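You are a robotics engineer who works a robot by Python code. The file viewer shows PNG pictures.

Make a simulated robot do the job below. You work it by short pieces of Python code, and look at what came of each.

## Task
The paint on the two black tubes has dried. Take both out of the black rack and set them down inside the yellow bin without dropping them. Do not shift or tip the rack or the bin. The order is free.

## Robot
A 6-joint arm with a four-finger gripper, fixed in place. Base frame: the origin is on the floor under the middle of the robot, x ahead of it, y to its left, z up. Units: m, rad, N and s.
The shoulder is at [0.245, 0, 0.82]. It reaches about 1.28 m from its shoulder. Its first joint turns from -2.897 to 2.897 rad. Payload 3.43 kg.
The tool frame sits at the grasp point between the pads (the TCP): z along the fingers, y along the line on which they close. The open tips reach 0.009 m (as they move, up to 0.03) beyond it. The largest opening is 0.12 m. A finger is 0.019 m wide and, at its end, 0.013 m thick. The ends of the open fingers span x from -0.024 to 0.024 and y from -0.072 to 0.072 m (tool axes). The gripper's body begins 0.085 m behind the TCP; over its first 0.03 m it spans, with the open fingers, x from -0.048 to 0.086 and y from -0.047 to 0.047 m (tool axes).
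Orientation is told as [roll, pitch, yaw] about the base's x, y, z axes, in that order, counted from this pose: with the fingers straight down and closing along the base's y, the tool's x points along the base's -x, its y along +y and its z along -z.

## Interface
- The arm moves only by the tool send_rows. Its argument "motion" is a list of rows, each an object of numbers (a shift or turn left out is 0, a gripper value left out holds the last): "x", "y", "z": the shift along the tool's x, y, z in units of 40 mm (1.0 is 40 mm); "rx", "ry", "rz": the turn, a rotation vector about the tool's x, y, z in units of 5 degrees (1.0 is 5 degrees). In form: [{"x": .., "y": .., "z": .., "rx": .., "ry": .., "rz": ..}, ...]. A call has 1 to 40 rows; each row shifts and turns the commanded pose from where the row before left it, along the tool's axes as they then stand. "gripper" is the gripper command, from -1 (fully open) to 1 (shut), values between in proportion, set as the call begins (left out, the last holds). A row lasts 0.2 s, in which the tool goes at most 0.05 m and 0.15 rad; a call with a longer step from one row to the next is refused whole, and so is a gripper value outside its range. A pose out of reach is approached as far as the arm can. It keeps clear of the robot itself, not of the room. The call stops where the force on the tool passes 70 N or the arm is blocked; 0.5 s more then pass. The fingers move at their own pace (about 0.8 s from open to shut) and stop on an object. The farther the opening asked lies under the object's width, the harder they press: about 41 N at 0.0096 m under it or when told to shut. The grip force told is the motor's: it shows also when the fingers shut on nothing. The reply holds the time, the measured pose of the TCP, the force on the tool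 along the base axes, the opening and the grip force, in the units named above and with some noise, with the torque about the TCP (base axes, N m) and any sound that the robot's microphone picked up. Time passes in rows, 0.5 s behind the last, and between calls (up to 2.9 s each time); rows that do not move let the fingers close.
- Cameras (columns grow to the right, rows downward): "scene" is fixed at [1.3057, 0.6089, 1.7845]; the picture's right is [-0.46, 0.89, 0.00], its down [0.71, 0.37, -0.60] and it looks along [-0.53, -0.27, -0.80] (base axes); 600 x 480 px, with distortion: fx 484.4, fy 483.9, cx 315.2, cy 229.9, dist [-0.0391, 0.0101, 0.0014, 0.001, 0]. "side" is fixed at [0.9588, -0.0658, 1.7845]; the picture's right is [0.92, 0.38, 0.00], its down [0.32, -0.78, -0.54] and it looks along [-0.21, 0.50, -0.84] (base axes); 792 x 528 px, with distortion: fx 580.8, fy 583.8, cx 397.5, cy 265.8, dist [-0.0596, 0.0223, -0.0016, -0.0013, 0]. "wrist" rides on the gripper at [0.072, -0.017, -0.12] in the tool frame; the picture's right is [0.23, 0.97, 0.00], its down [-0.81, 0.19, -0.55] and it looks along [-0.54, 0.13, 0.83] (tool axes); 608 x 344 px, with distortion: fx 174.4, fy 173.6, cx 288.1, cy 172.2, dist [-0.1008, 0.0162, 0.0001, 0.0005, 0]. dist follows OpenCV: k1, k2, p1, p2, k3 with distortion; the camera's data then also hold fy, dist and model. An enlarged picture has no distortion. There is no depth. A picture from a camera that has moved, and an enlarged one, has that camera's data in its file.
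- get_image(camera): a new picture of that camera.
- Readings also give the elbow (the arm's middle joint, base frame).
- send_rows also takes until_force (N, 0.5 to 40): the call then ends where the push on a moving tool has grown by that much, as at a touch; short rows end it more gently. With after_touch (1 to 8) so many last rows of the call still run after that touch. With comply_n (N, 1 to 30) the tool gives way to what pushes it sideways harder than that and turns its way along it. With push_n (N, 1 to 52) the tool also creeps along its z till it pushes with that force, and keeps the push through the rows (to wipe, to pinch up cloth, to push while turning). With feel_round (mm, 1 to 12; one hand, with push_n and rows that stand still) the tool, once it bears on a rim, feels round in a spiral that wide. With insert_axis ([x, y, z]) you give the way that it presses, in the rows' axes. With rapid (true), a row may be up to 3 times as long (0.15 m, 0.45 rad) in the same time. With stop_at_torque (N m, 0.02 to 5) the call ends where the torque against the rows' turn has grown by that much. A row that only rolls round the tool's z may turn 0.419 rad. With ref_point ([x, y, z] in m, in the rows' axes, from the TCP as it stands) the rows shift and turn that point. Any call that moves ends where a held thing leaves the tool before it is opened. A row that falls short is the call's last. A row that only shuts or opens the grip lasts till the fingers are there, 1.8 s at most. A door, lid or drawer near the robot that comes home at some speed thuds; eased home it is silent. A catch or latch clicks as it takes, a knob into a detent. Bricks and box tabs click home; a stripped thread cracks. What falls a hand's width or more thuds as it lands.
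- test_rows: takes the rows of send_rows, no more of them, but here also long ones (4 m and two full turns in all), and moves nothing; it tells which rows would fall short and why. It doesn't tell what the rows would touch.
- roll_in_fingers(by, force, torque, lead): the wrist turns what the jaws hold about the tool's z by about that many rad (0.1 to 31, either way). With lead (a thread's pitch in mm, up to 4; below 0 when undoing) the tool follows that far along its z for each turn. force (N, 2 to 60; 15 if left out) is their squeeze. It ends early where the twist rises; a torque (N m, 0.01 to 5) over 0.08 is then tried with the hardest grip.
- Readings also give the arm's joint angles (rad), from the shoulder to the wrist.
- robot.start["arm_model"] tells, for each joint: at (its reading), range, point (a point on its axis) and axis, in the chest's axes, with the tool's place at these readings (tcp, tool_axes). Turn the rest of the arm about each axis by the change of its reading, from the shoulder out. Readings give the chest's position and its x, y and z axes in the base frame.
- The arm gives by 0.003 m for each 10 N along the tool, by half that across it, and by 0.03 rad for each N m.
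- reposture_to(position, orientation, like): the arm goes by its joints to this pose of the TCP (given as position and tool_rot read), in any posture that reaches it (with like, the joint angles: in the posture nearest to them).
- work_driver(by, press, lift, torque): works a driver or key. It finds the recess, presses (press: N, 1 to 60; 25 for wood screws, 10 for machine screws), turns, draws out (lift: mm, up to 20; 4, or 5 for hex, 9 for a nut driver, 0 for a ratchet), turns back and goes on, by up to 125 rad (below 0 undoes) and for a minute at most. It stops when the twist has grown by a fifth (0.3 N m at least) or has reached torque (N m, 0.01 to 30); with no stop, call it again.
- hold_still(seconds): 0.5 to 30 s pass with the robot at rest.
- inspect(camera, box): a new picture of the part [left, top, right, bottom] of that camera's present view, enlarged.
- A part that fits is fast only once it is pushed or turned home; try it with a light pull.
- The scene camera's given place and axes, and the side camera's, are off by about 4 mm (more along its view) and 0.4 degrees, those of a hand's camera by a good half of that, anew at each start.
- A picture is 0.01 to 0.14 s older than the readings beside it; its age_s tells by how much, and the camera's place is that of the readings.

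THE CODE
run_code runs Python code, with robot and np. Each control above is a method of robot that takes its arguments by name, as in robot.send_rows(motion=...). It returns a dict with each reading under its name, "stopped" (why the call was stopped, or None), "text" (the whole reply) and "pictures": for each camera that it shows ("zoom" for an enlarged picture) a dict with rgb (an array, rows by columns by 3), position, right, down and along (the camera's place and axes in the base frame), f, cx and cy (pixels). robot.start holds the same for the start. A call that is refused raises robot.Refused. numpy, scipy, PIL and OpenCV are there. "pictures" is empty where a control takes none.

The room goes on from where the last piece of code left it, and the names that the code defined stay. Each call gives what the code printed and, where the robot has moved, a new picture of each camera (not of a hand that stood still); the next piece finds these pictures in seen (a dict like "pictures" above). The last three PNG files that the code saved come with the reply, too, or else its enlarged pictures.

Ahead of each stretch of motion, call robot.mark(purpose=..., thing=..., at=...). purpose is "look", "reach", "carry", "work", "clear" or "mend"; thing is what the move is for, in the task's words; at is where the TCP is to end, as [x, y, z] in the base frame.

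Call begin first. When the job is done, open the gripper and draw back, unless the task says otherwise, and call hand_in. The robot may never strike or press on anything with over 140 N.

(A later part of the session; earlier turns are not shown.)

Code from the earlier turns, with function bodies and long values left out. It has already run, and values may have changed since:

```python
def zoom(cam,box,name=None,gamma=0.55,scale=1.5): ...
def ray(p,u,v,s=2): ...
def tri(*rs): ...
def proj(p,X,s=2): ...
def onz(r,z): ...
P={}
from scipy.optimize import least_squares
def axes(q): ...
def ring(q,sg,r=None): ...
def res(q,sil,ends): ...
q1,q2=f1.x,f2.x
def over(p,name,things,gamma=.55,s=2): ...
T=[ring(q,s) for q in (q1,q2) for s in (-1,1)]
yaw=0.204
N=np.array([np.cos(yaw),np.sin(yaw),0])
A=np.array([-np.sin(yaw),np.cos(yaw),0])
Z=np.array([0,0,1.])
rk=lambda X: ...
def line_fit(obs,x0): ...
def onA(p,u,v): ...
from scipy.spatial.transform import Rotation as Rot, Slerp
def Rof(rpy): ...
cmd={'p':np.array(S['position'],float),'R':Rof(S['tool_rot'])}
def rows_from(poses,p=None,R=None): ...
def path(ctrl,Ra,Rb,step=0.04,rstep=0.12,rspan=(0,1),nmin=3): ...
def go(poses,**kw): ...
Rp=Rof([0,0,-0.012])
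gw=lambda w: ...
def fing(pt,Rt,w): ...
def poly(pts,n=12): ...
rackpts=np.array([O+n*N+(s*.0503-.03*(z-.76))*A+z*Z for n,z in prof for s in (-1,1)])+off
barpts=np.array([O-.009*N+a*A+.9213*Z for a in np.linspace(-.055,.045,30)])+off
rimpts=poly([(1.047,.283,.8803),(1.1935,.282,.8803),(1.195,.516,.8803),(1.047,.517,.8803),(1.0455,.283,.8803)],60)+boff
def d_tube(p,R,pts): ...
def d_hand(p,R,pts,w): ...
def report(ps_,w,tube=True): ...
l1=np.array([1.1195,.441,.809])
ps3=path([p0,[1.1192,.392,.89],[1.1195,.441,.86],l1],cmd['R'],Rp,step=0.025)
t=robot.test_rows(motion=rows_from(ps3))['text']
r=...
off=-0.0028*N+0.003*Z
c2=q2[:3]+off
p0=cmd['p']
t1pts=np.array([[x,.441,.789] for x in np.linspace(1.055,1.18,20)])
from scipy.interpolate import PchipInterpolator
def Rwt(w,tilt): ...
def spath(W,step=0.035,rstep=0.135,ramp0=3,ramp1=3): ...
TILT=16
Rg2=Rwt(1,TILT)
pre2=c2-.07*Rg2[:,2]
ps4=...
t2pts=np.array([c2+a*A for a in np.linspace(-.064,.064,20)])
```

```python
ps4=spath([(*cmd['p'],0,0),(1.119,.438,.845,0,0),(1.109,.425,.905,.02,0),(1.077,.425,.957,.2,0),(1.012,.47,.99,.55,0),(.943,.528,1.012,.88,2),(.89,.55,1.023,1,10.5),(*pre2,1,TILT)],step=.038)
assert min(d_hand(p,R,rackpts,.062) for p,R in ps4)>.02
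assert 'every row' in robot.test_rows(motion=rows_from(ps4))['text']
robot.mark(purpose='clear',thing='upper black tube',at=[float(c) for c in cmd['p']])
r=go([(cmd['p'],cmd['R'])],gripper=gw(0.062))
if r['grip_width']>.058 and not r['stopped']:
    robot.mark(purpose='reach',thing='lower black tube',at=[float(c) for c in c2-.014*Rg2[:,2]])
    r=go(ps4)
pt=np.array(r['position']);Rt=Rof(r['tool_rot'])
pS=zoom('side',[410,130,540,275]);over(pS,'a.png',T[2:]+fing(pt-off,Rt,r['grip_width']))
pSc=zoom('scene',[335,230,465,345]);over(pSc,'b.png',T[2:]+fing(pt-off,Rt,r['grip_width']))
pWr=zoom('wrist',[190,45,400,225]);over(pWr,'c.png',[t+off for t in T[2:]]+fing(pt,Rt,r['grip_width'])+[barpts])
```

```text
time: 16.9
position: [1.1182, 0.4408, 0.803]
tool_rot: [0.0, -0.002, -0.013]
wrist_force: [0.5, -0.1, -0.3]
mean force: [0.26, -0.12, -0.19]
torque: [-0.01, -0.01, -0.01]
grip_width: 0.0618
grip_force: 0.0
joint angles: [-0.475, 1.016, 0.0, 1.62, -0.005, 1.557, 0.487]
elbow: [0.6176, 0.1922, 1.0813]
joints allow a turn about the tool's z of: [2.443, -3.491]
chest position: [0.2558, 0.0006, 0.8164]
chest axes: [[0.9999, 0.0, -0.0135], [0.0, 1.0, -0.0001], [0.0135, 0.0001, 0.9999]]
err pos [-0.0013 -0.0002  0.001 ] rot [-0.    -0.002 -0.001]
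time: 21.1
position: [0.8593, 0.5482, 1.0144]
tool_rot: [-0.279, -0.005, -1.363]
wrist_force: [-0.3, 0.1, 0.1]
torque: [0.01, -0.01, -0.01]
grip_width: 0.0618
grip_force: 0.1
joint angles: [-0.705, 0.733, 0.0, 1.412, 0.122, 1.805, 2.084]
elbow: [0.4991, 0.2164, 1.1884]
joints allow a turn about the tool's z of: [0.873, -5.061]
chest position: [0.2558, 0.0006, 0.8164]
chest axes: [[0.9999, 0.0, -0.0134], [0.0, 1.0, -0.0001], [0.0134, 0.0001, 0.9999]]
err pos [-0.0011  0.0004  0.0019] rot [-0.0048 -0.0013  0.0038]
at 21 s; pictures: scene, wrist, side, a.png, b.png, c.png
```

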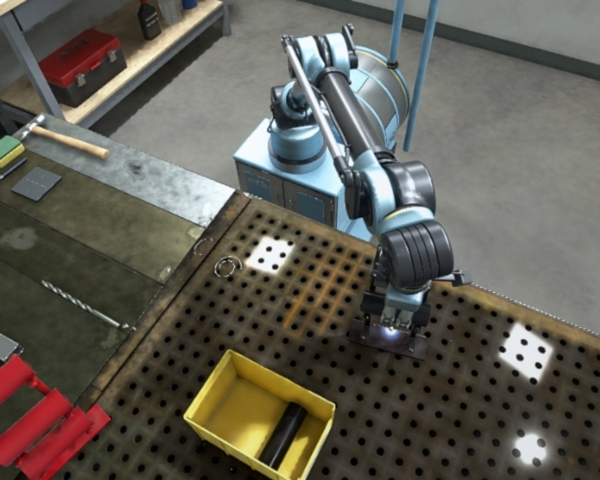

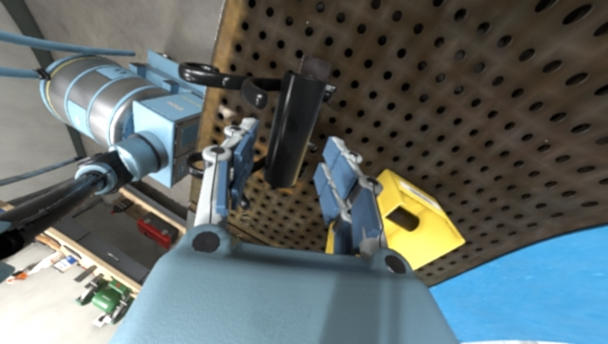

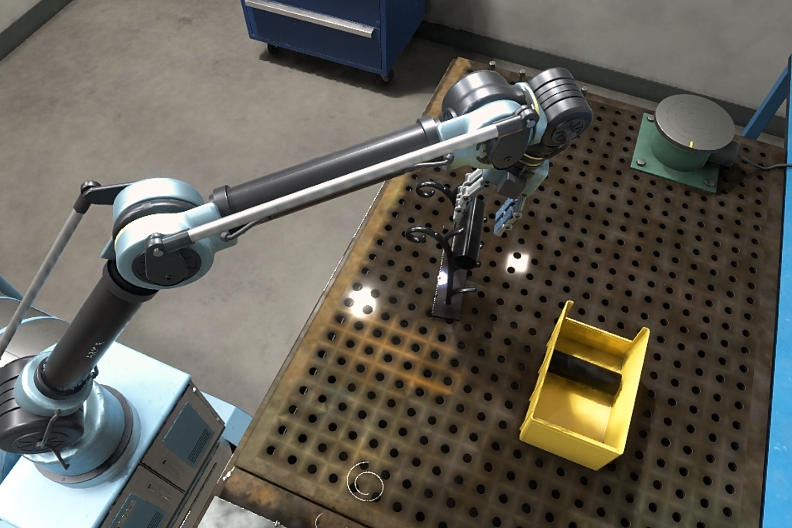

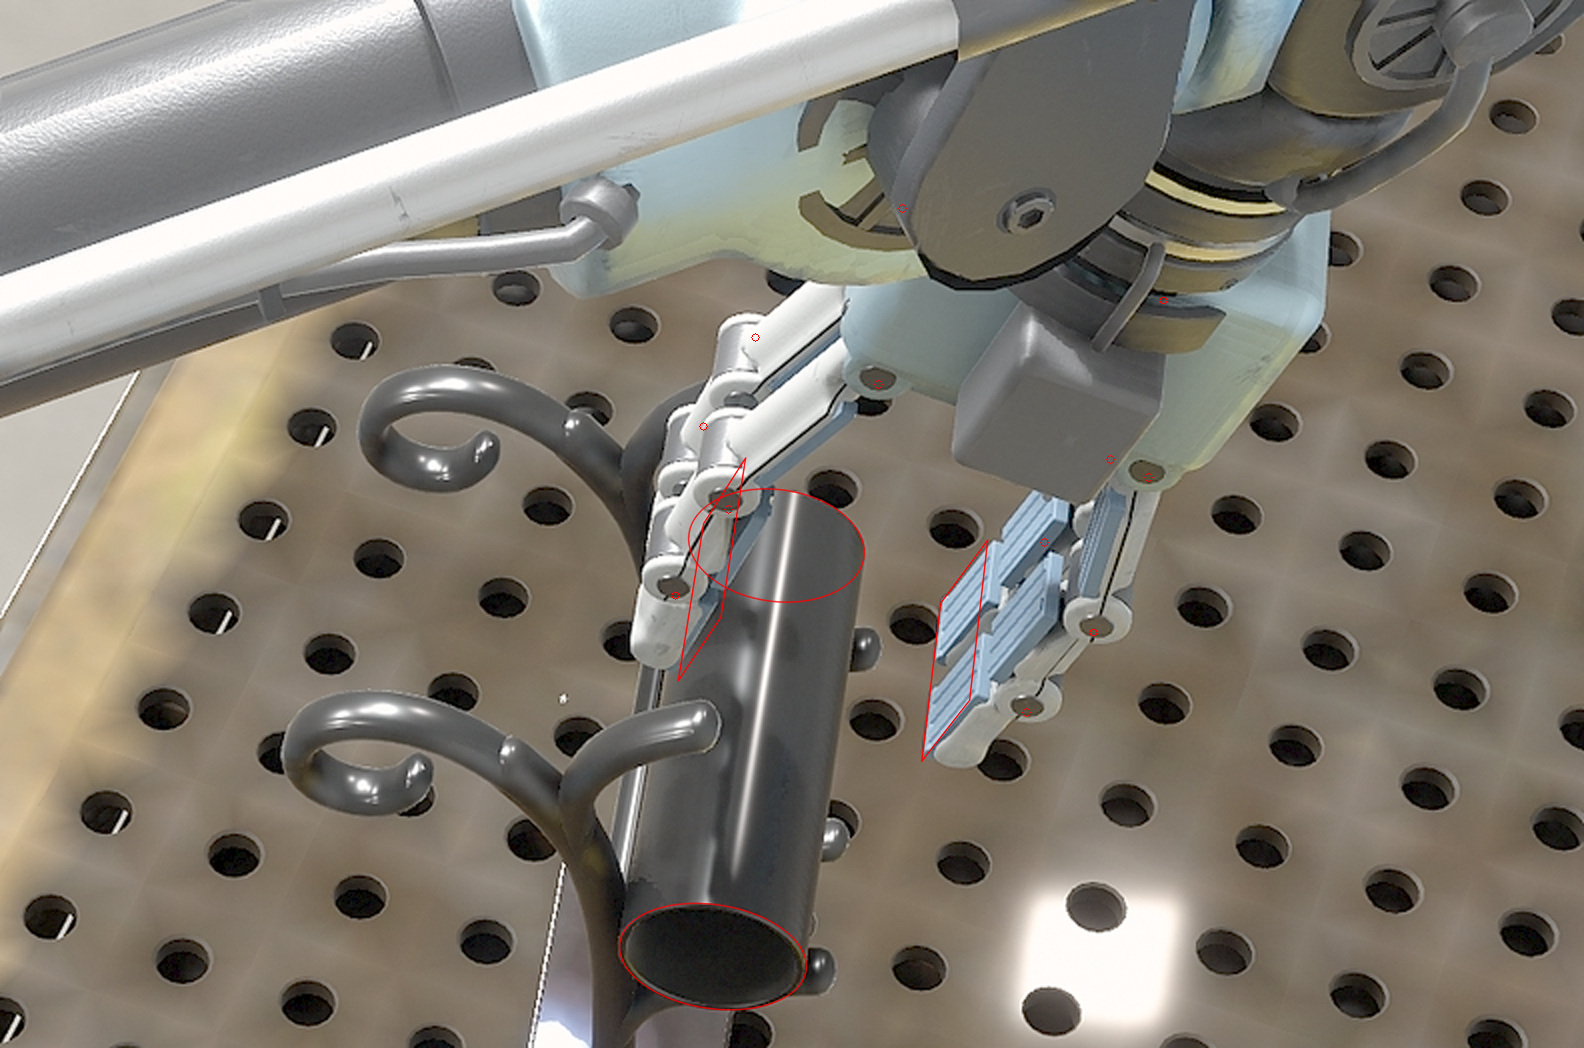

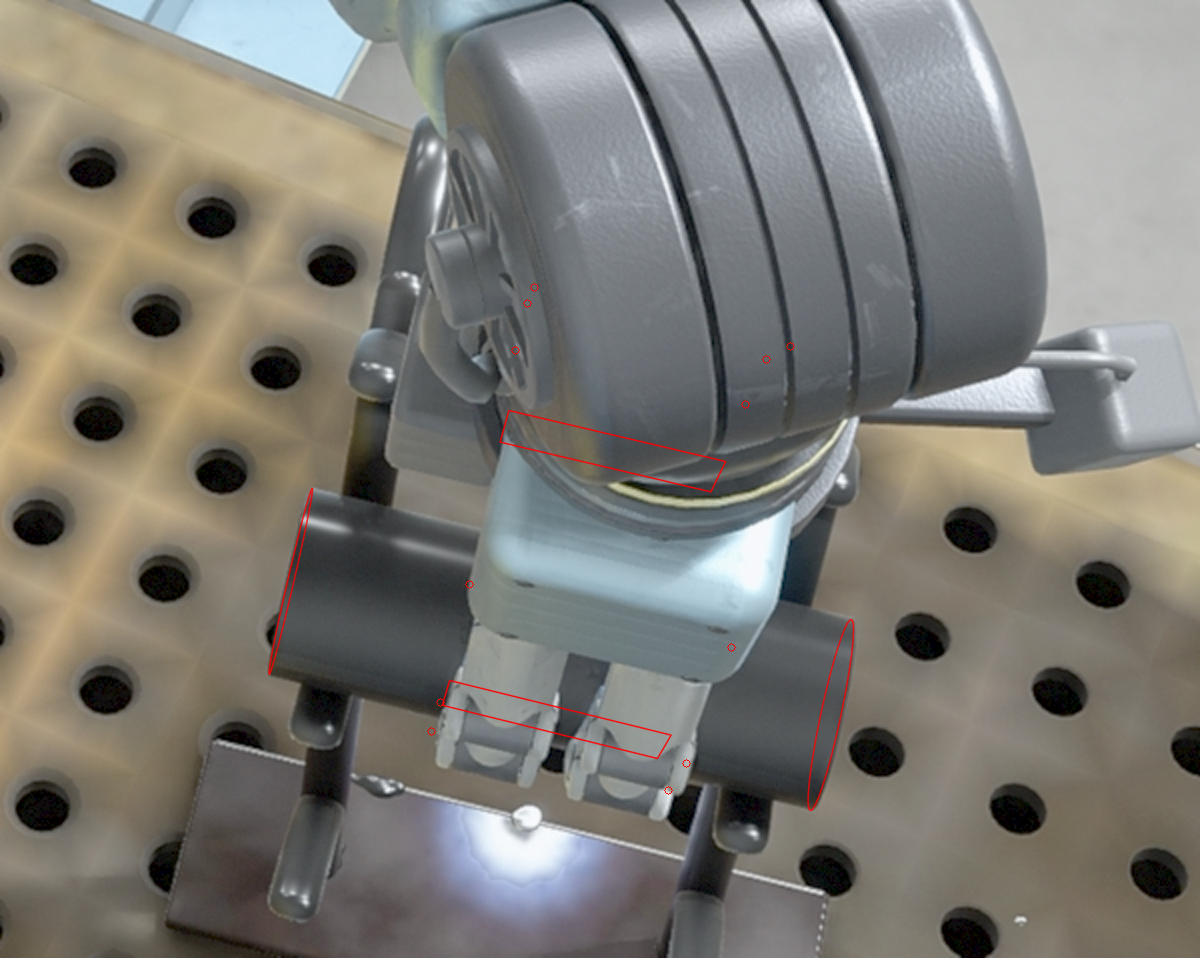

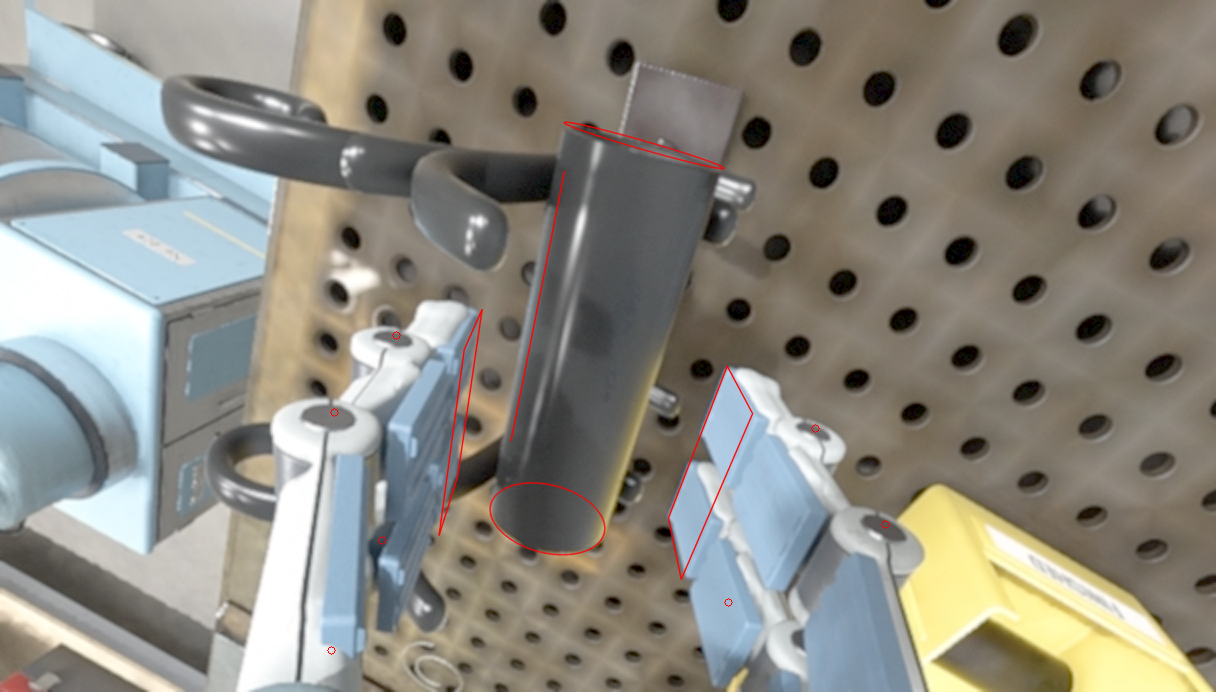

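```python
camt=np.array([.072,-.0174,-.120])
print(Rt.T@(pWr['position']-pt))
print('tube in tool',Rt.T@(c2-pWr['position'])+camt, Rt.T@(c2-pt))
cs=np.array([robot.get_image(camera='wrist')['pictures']['wrist']['position'] for i in range(6)]);print(cs)
pm=cs.mean(0)-Rt@camt;print('tcp',pm,pm-cmd['p'])
# side camera: lateral place of the tube against the knuckle pins
def resj(x):
    F=fing(x[:3],Rt,x[3]);obs=[(877,378),(725,499),(673,586),(1145,471),(1098,625),(1028,705)]
    return np.r_[np.concatenate([proj(pS,F[i])[0]-obs[i] for i in range(6)]),(x[2]-(pt[2]-.003))*2000]
f=least_squares(resj,[*(pt-off),.062],x_scale=.001);print(f.x,f.fun.round(1),'tube in tool by side cam',Rt.T@(q2[:3]-f.x[:3]))
```

```text
[ 0.0716 -0.0182 -0.12  ]
tube in tool [0.0001 0.0023 0.0715] [-0.0002  0.0015  0.0715]
[[0.8596 0.6221 1.1344]
 [0.8596 0.6221 1.1344]
 [0.8596 0.6221 1.1344]
 [0.8596 0.6221 1.1344]
 [0.8596 0.6221 1.1344]
 [0.8596 0.6221 1.1344]]
tcp [0.8586 0.5477 1.0146] [-0.0018 -0.0001  0.0021]
[0.8613 0.5509 1.0111 0.0635] [ 0.7 -0.9 -0.2  0.8 -1.4  0.4  1.7 -1.4 -1.7  0.3  0.8  0.8 -0.6] tube in tool by side cam [-0.0025  0.0017  0.0712]
at 21 s; pictures: none, as the robot has not moved
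```

```python
g2=cmd['p']+Rg2@np.array([-.0008,.0017,.057])
r=go(path([cmd['p'],g2],cmd['R'],Rg2,step=0.018),gripper=gw(.056))
pt=np.array(r['position']);Rt=Rof(r['tool_rot'])
pS=zoom('side',[415,170,535,280],'a.png',scale=2)
pWr=zoom('wrist',[170,20,410,240],'c.png',scale=2)
print('tube in tool',Rt.T@(c2-pWr['position'])+camt, Rt.T@(c2-pt))
```

```text
time: 22.7
position: [0.8447, 0.5448, 0.9582]
tool_rot: [-0.279, -0.003, -1.363]
wrist_force: [-0.6, 0.2, -0.2]
torque: [-0.02, 0.01, 0.02]
grip_width: 0.056
grip_force: 0.2
joint angles: [-0.712, 0.686, 0.0, 1.574, 0.124, 1.805, 2.091]
elbow: [0.4875, 0.2063, 1.2081]
joints allow a turn about the tool's z of: [0.873, -5.061]
chest position: [0.2558, 0.0007, 0.8164]
chest axes: [[0.9999, 0.0, -0.0134], [0.0, 1.0, -0.0001], [0.0134, 0.0001, 0.9999]]
err pos [-0.0021  0.0007  0.0009] rot [-0.0029 -0.0009  0.0038]
tube in tool [-0.0001 -0.0003  0.0129] [-0.0002  0.0004  0.0134]
at 23 s; pictures: scene, wrist, side, a.png, c.png
```

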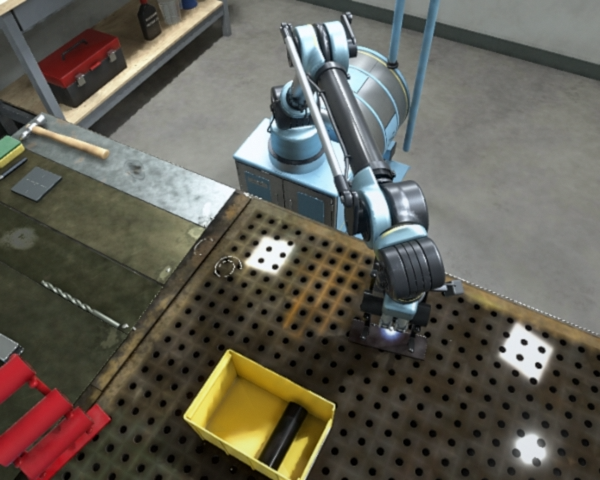

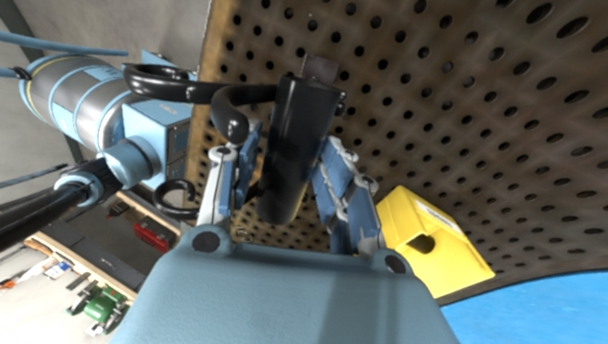

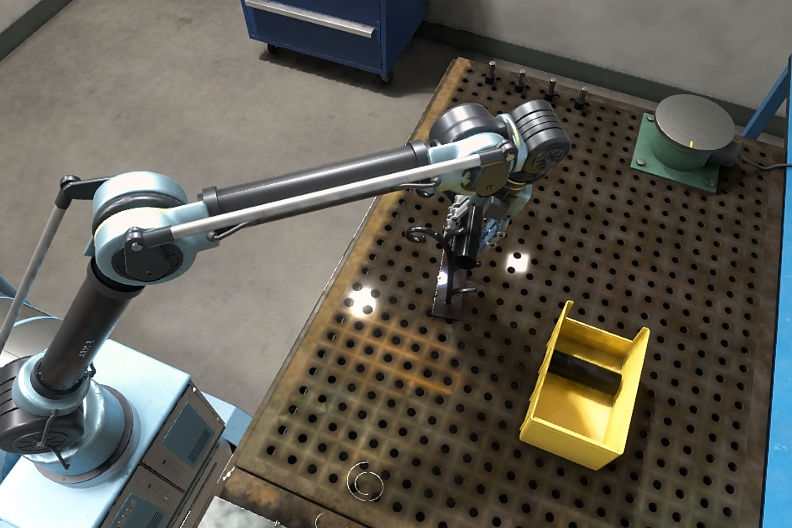

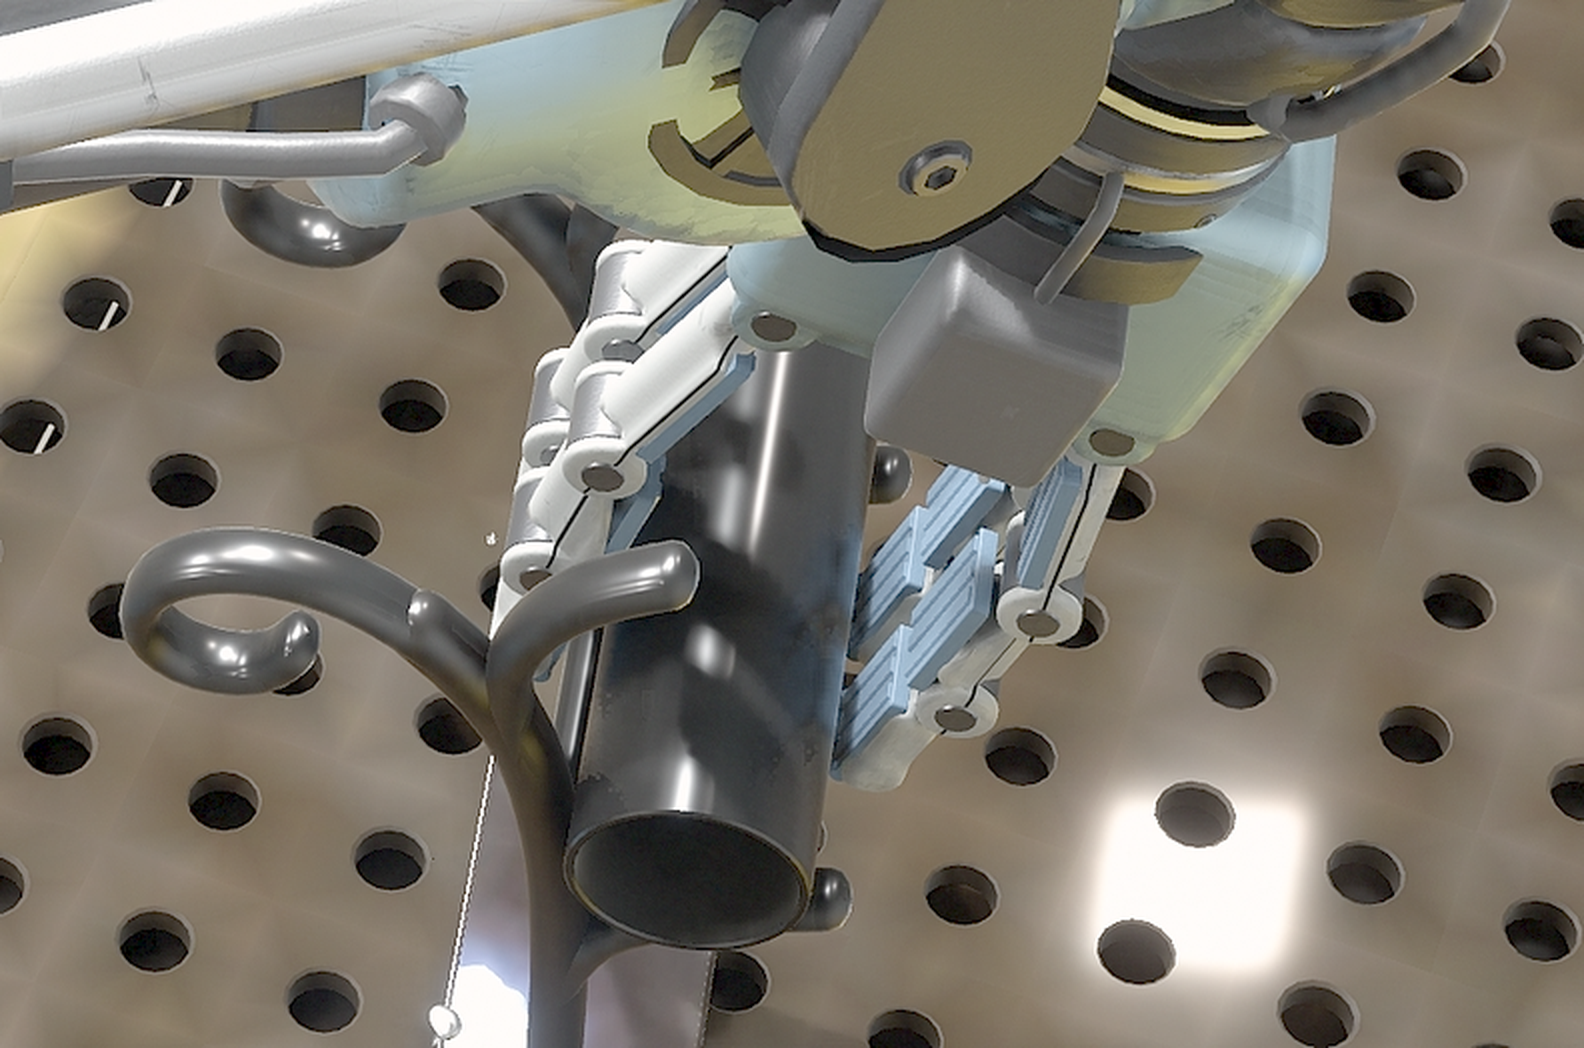

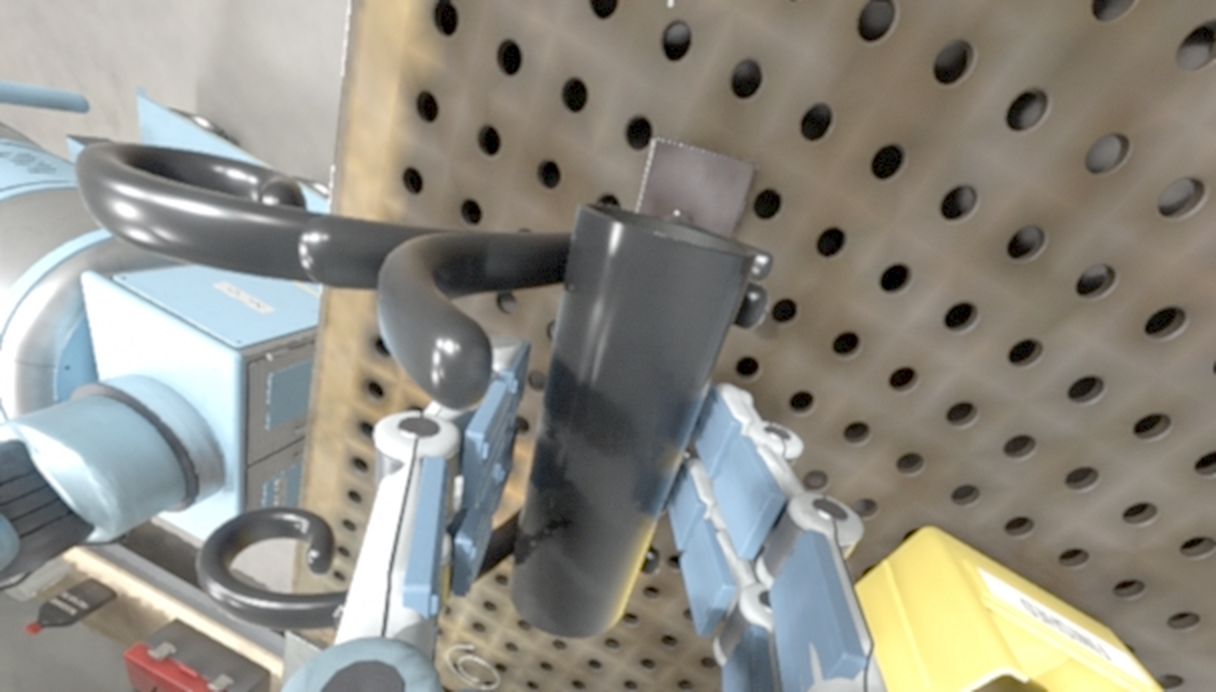

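```python
r=go([(cmd['p'],cmd['R'])],gripper=gw(0.032))
p0=cmd['p'];h2=np.array([1.1168,.356,.934])
ps5=spath([(*p0,1,TILT),(*(p0+.008*N+.015*Z),1,TILT),(*(p0+.042*N+.036*Z),1,13),(.945,.535,1.003,.9,4),(1.012,.468,.998,.53,0),(1.08,.388,.975,.13,0),(*h2,0,0)],step=.036,ramp0=5)
report(ps5,.0445);print(robot.test_rows(motion=rows_from(ps5))['text'])
pS=zoom('side',[415,190,555,325]);over(pS,'a.png',T[2:]+[P[k] for k in ('plate --','plate +-','top tip -')])
pB1=zoom('side',[500,290,690,470],'b.png',gamma=1,scale=2)
pB2=zoom('scene',[170,320,350,480],'c.png',gamma=.8,scale=2)
```

```text
time: 23.5
position: [0.8448, 0.5452, 0.9581]
tool_rot: [-0.279, -0.007, -1.365]
wrist_force: [1.3, 0.7, -0.8]
mean force: [0.81, 0.57, 0.43]
torque: [-0.01, -0.01, -0.02]
grip_width: 0.0445
grip_force: 41.8
joint angles: [-0.712, 0.686, 0.0, 1.574, 0.126, 1.806, 2.093]
elbow: [0.4855, 0.2048, 1.2029]
joints allow a turn about the tool's z of: [0.873, -5.061]
chest position: [0.2558, 0.0007, 0.8164]
chest axes: [[0.9999, 0.0, -0.0134], [0.0, 1.0, -0.0001], [0.0134, 0.0001, 0.9999]]
err pos [-0.002   0.0011  0.0008] rot [-0.0068 -0.0017  0.0018]
[0.8485 0.5445 0.9617] tube-rack 0.001 tube-rim 0.174 hand-rack 0.017 bar 0.012 rim 0.162 reach 0.949
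[0.8543 0.5457 0.9718] tube-rack 0.008 tube-rim 0.172 hand-rack 0.017 bar 0.024 rim 0.161 reach 0.957
[0.868  0.5493 0.9838] tube-rack 0.016 tube-rim 0.164 hand-rack 0.016 bar 0.038 rim 0.156 reach 0.972
[0.8906 0.5526 0.994 ] tube-rack 0.030 tube-rim 0.149 hand-rack 0.027 bar 0.056 rim 0.140 reach 0.987
[0.918  0.5465 1.0002] tube-rack 0.047 tube-rim 0.128 hand-rack 0.043 bar 0.076 rim 0.120 reach 0.991
[0.944  0.5355 1.003 ] tube-rack 0.063 tube-rim 0.107 hand-rack 0.056 bar 0.095 rim 0.103 reach 0.992
[0.9653 0.5208 1.0025] tube-rack 0.079 tube-rim 0.092 hand-rack 0.064 bar 0.109 rim 0.092 reach 0.993
[0.9808 0.5047 1.0014] tube-rack 0.080 tube-rim 0.082 hand-rack 0.069 bar 0.118 rim 0.086 reach 0.992
[0.9947 0.4883 1.0001] tube-rack 0.076 tube-rim 0.077 hand-rack 0.080 bar 0.130 rim 0.084 reach 0.991
[1.0089 0.4714 0.9984] tube-rack 0.079 tube-rim 0.075 hand-rack 0.090 bar 0.146 rim 0.082 reach 0.992
[1.0241 0.4542 0.996 ] tube-rack 0.091 tube-rim 0.073 hand-rack 0.101 bar 0.166 rim 0.080 reach 0.994
[1.0384 0.4368 0.9926] tube-rack 0.107 tube-rim 0.069 hand-rack 0.119 bar 0.187 rim 0.076 reach 0.996
[1.0527 0.419  0.9878] tube-rack 0.126 tube-rim 0.065 hand-rack 0.140 bar 0.209 rim 0.071 reach 0.998
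[1.0679 0.4008 0.9813] tube-rack 0.145 tube-rim 0.058 hand-rack 0.157 bar 0.219 rim 0.065 reach 1.001
[1.0858 0.3824 0.9711] tube-rack 0.168 tube-rim 0.048 hand-rack 0.171 bar 0.227 rim 0.056 reach 1.004
[1.1025 0.3674 0.9537] tube-rack 0.189 tube-rim 0.031 hand-rack 0.187 bar 0.233 rim 0.049 reach 1.006
[1.1126 0.3591 0.94  ] tube-rack 0.202 tube-rim 0.018 hand-rack 0.196 bar 0.237 rim 0.046 reach 1.007
[1.1168 0.356  0.934 ] tube-rack 0.208 tube-rim 0.015 hand-rack 0.198 bar 0.239 rim 0.041 reach 1.007
every row is in reach
at 24 s; pictures: scene, wrist, side, a.png, b.png, c.png
```

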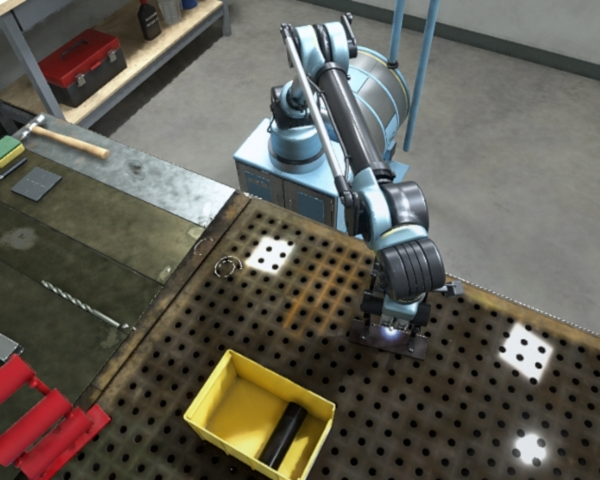

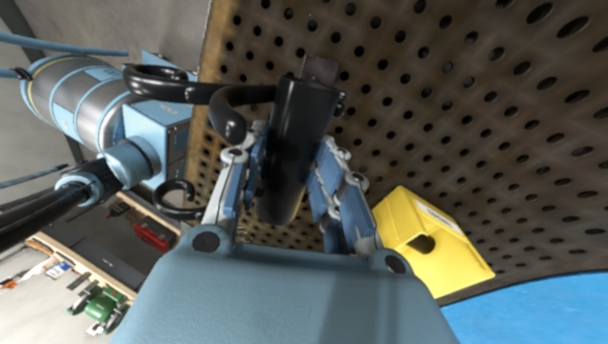

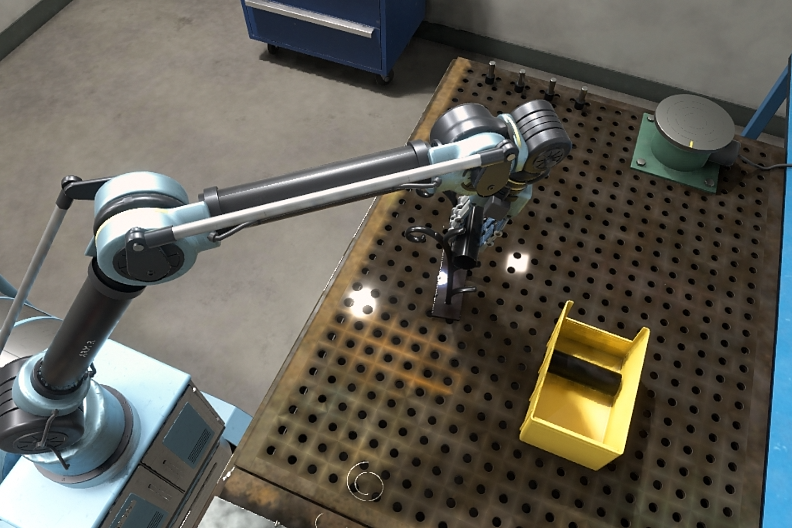

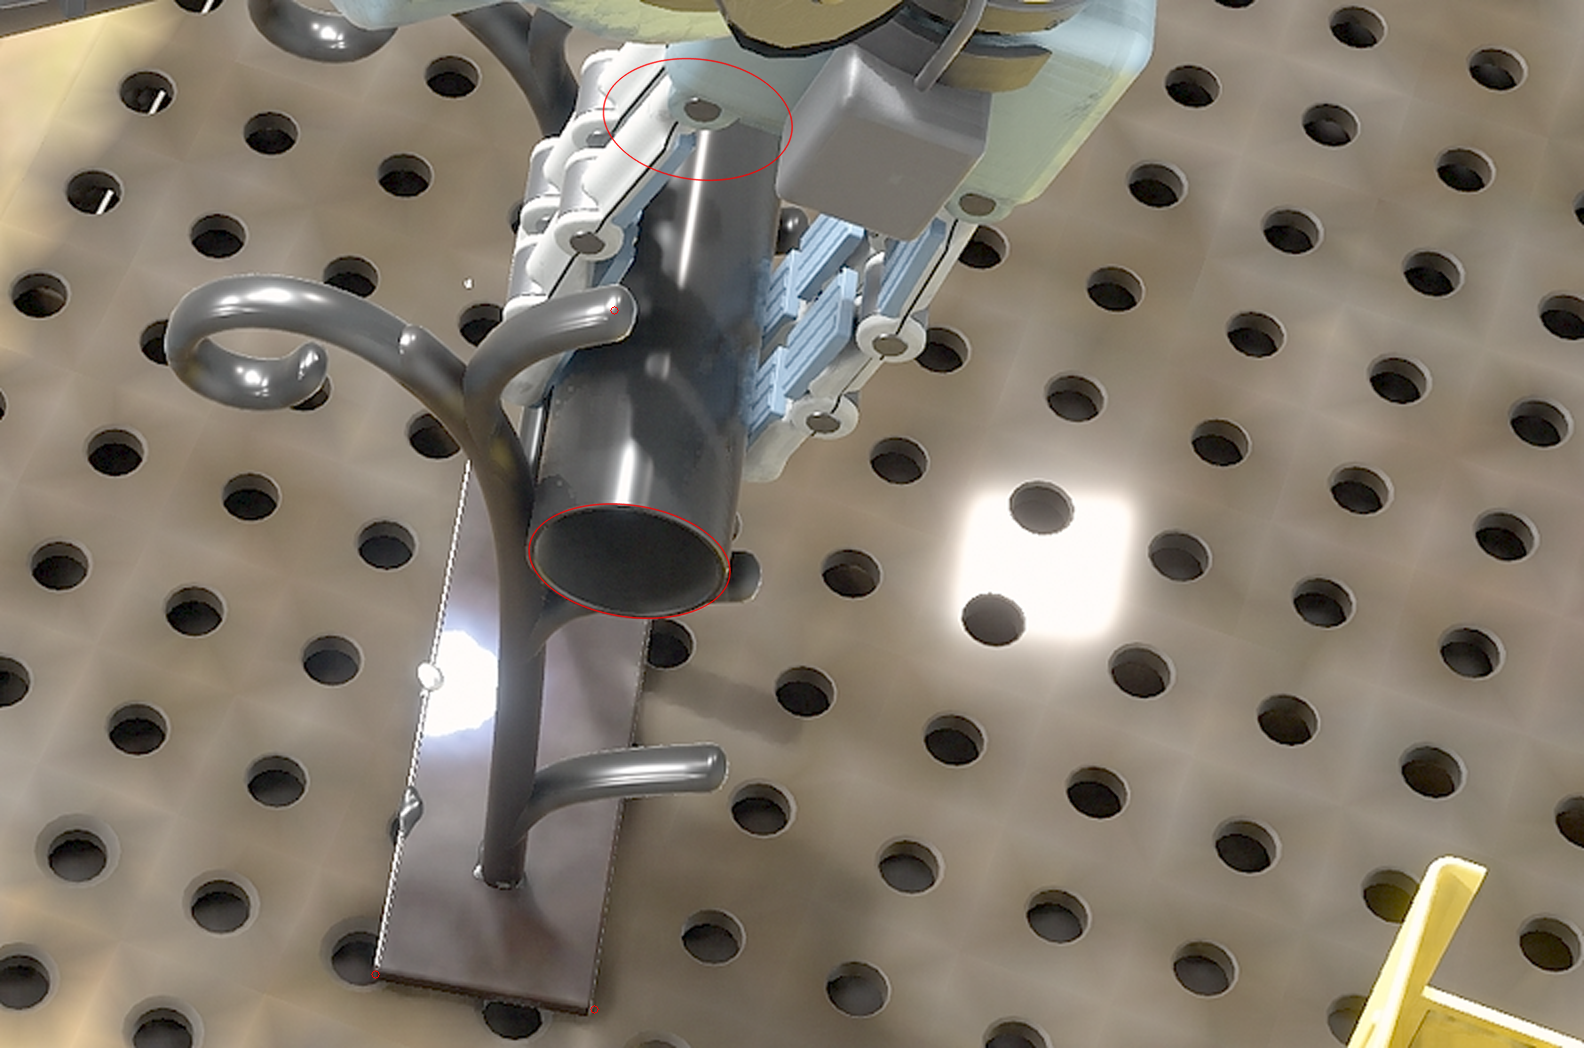

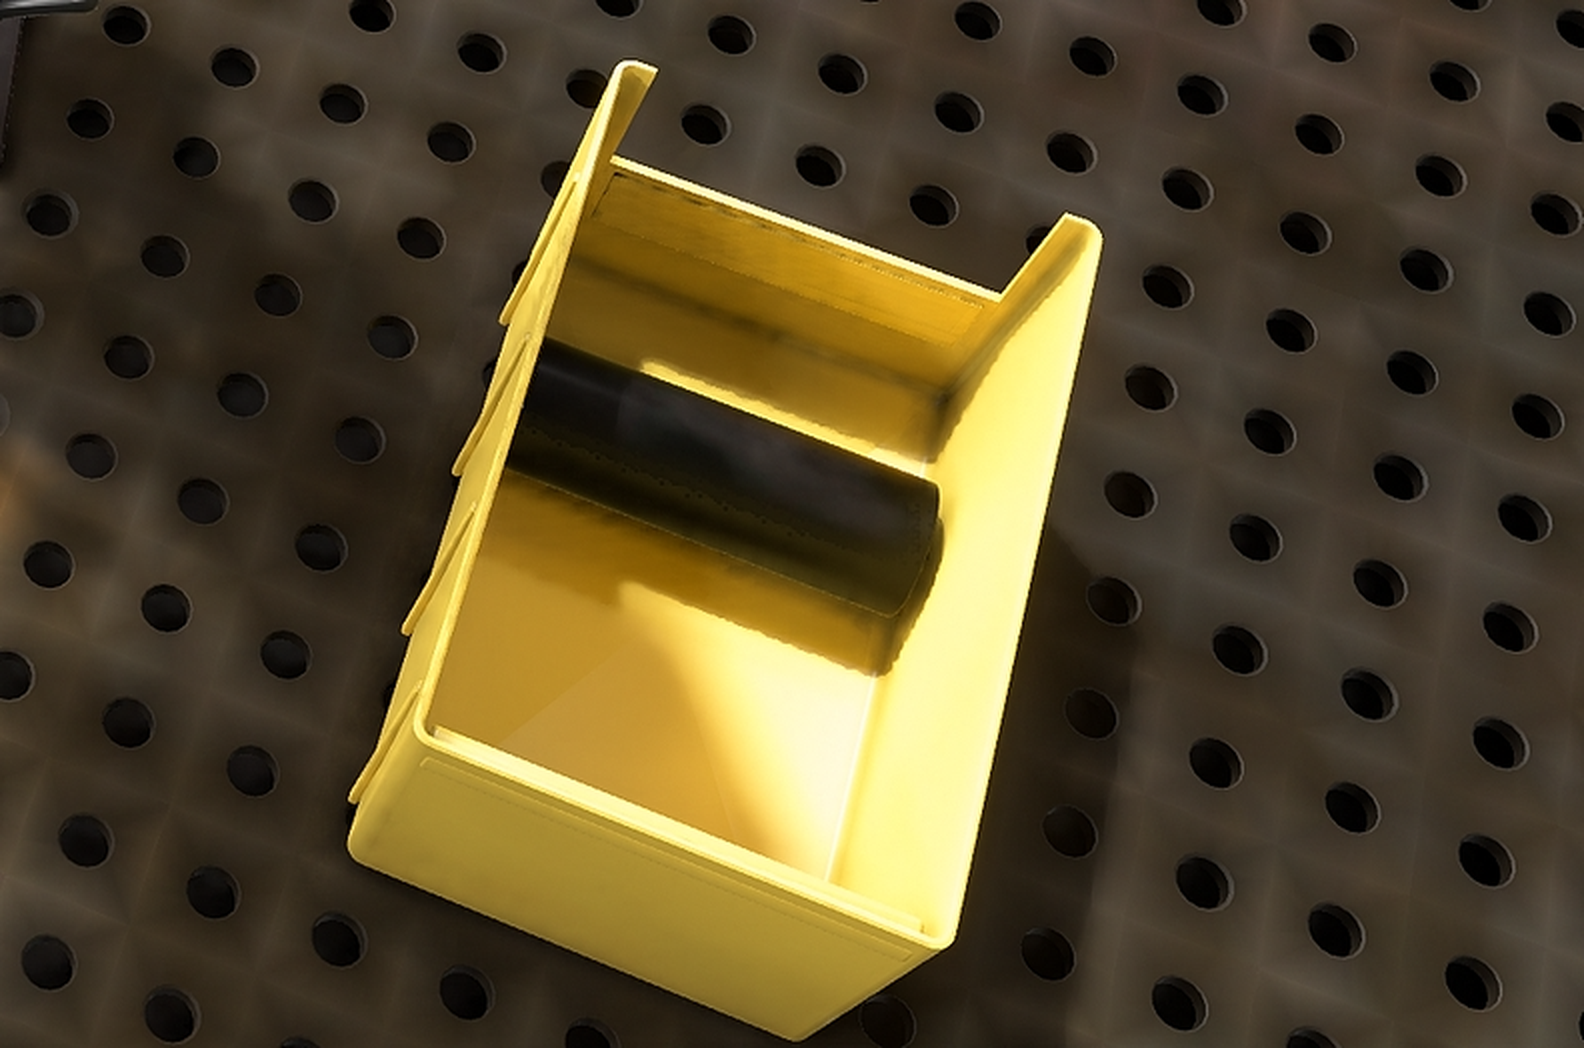

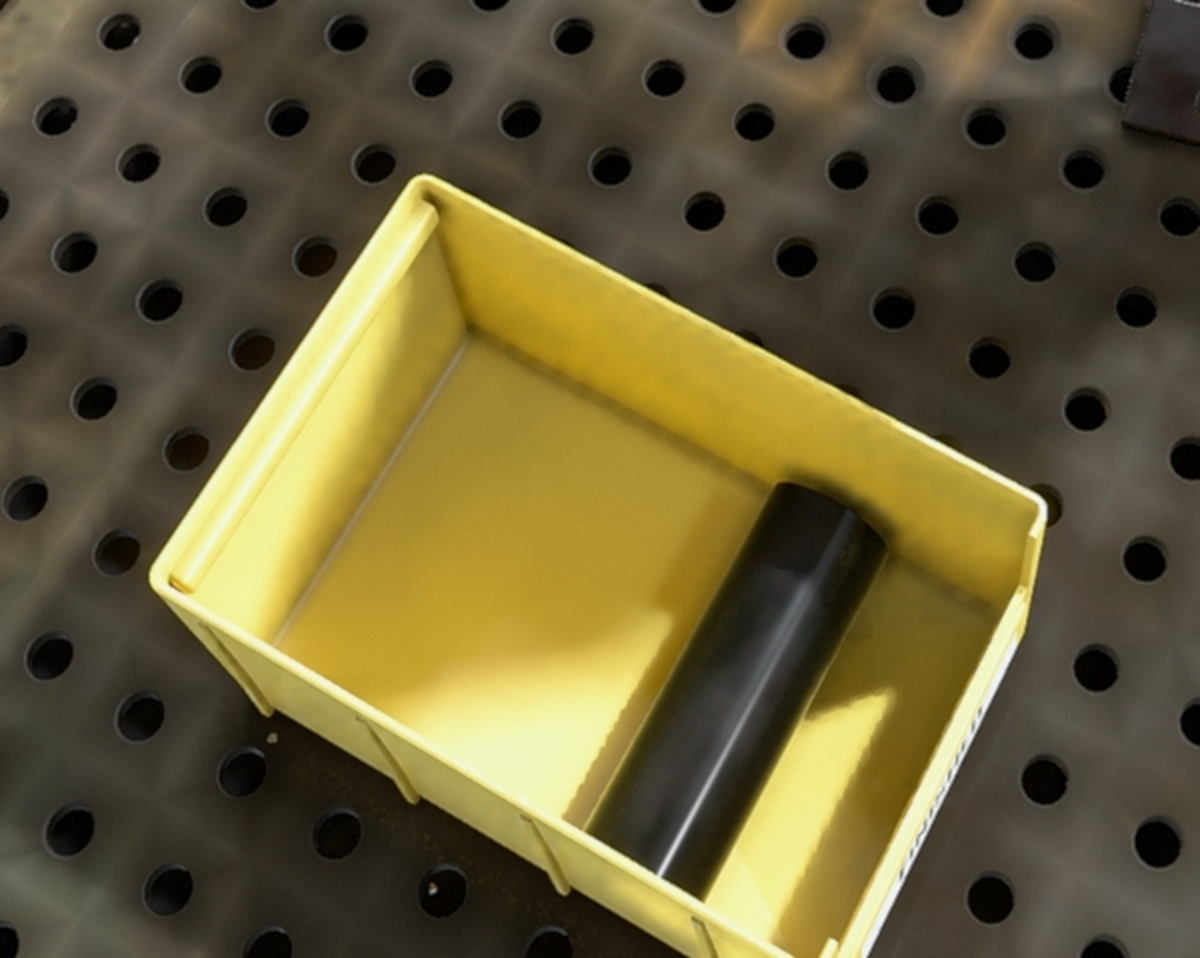

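```python
robot.mark(purpose='carry',thing='lower black tube',at=[1.117,.356,.802])
r=go(ps5)
pS=zoom('side',[500,290,690,470],'a.png',gamma=1,scale=2)
pSc=zoom('scene',[170,320,350,480],'b.png',gamma=.8,scale=2)
pWr=zoom('wrist',[130,20,470,260],'c.png',gamma=.9,scale=2)
```

```text
time: 27.6
position: [1.1151, 0.3569, 0.9349]
tool_rot: [-0.005, -0.003, -0.017]
wrist_force: [-0.5, 0.3, -3.0]
torque: [-0.01, 0.03, 0.0]
grip_width: 0.0445
grip_force: 41.1
joint angles: [-0.396, 0.888, 0.0, 1.436, -0.012, 1.557, 0.412]
elbow: [0.603, 0.1461, 1.135]
joints allow a turn about the tool's z of: [2.618, -3.316]
chest position: [0.2559, 0.0007, 0.8164]
chest axes: [[0.9999, 0.0, -0.0136], [0.0, 1.0, -0.0001], [0.0136, 0.0001, 0.9999]]
err pos [-0.0017  0.0009  0.0009] rot [-0.005  -0.0029 -0.005 ]
at 28 s; pictures: scene, wrist, side, a.png, b.png, c.png
```

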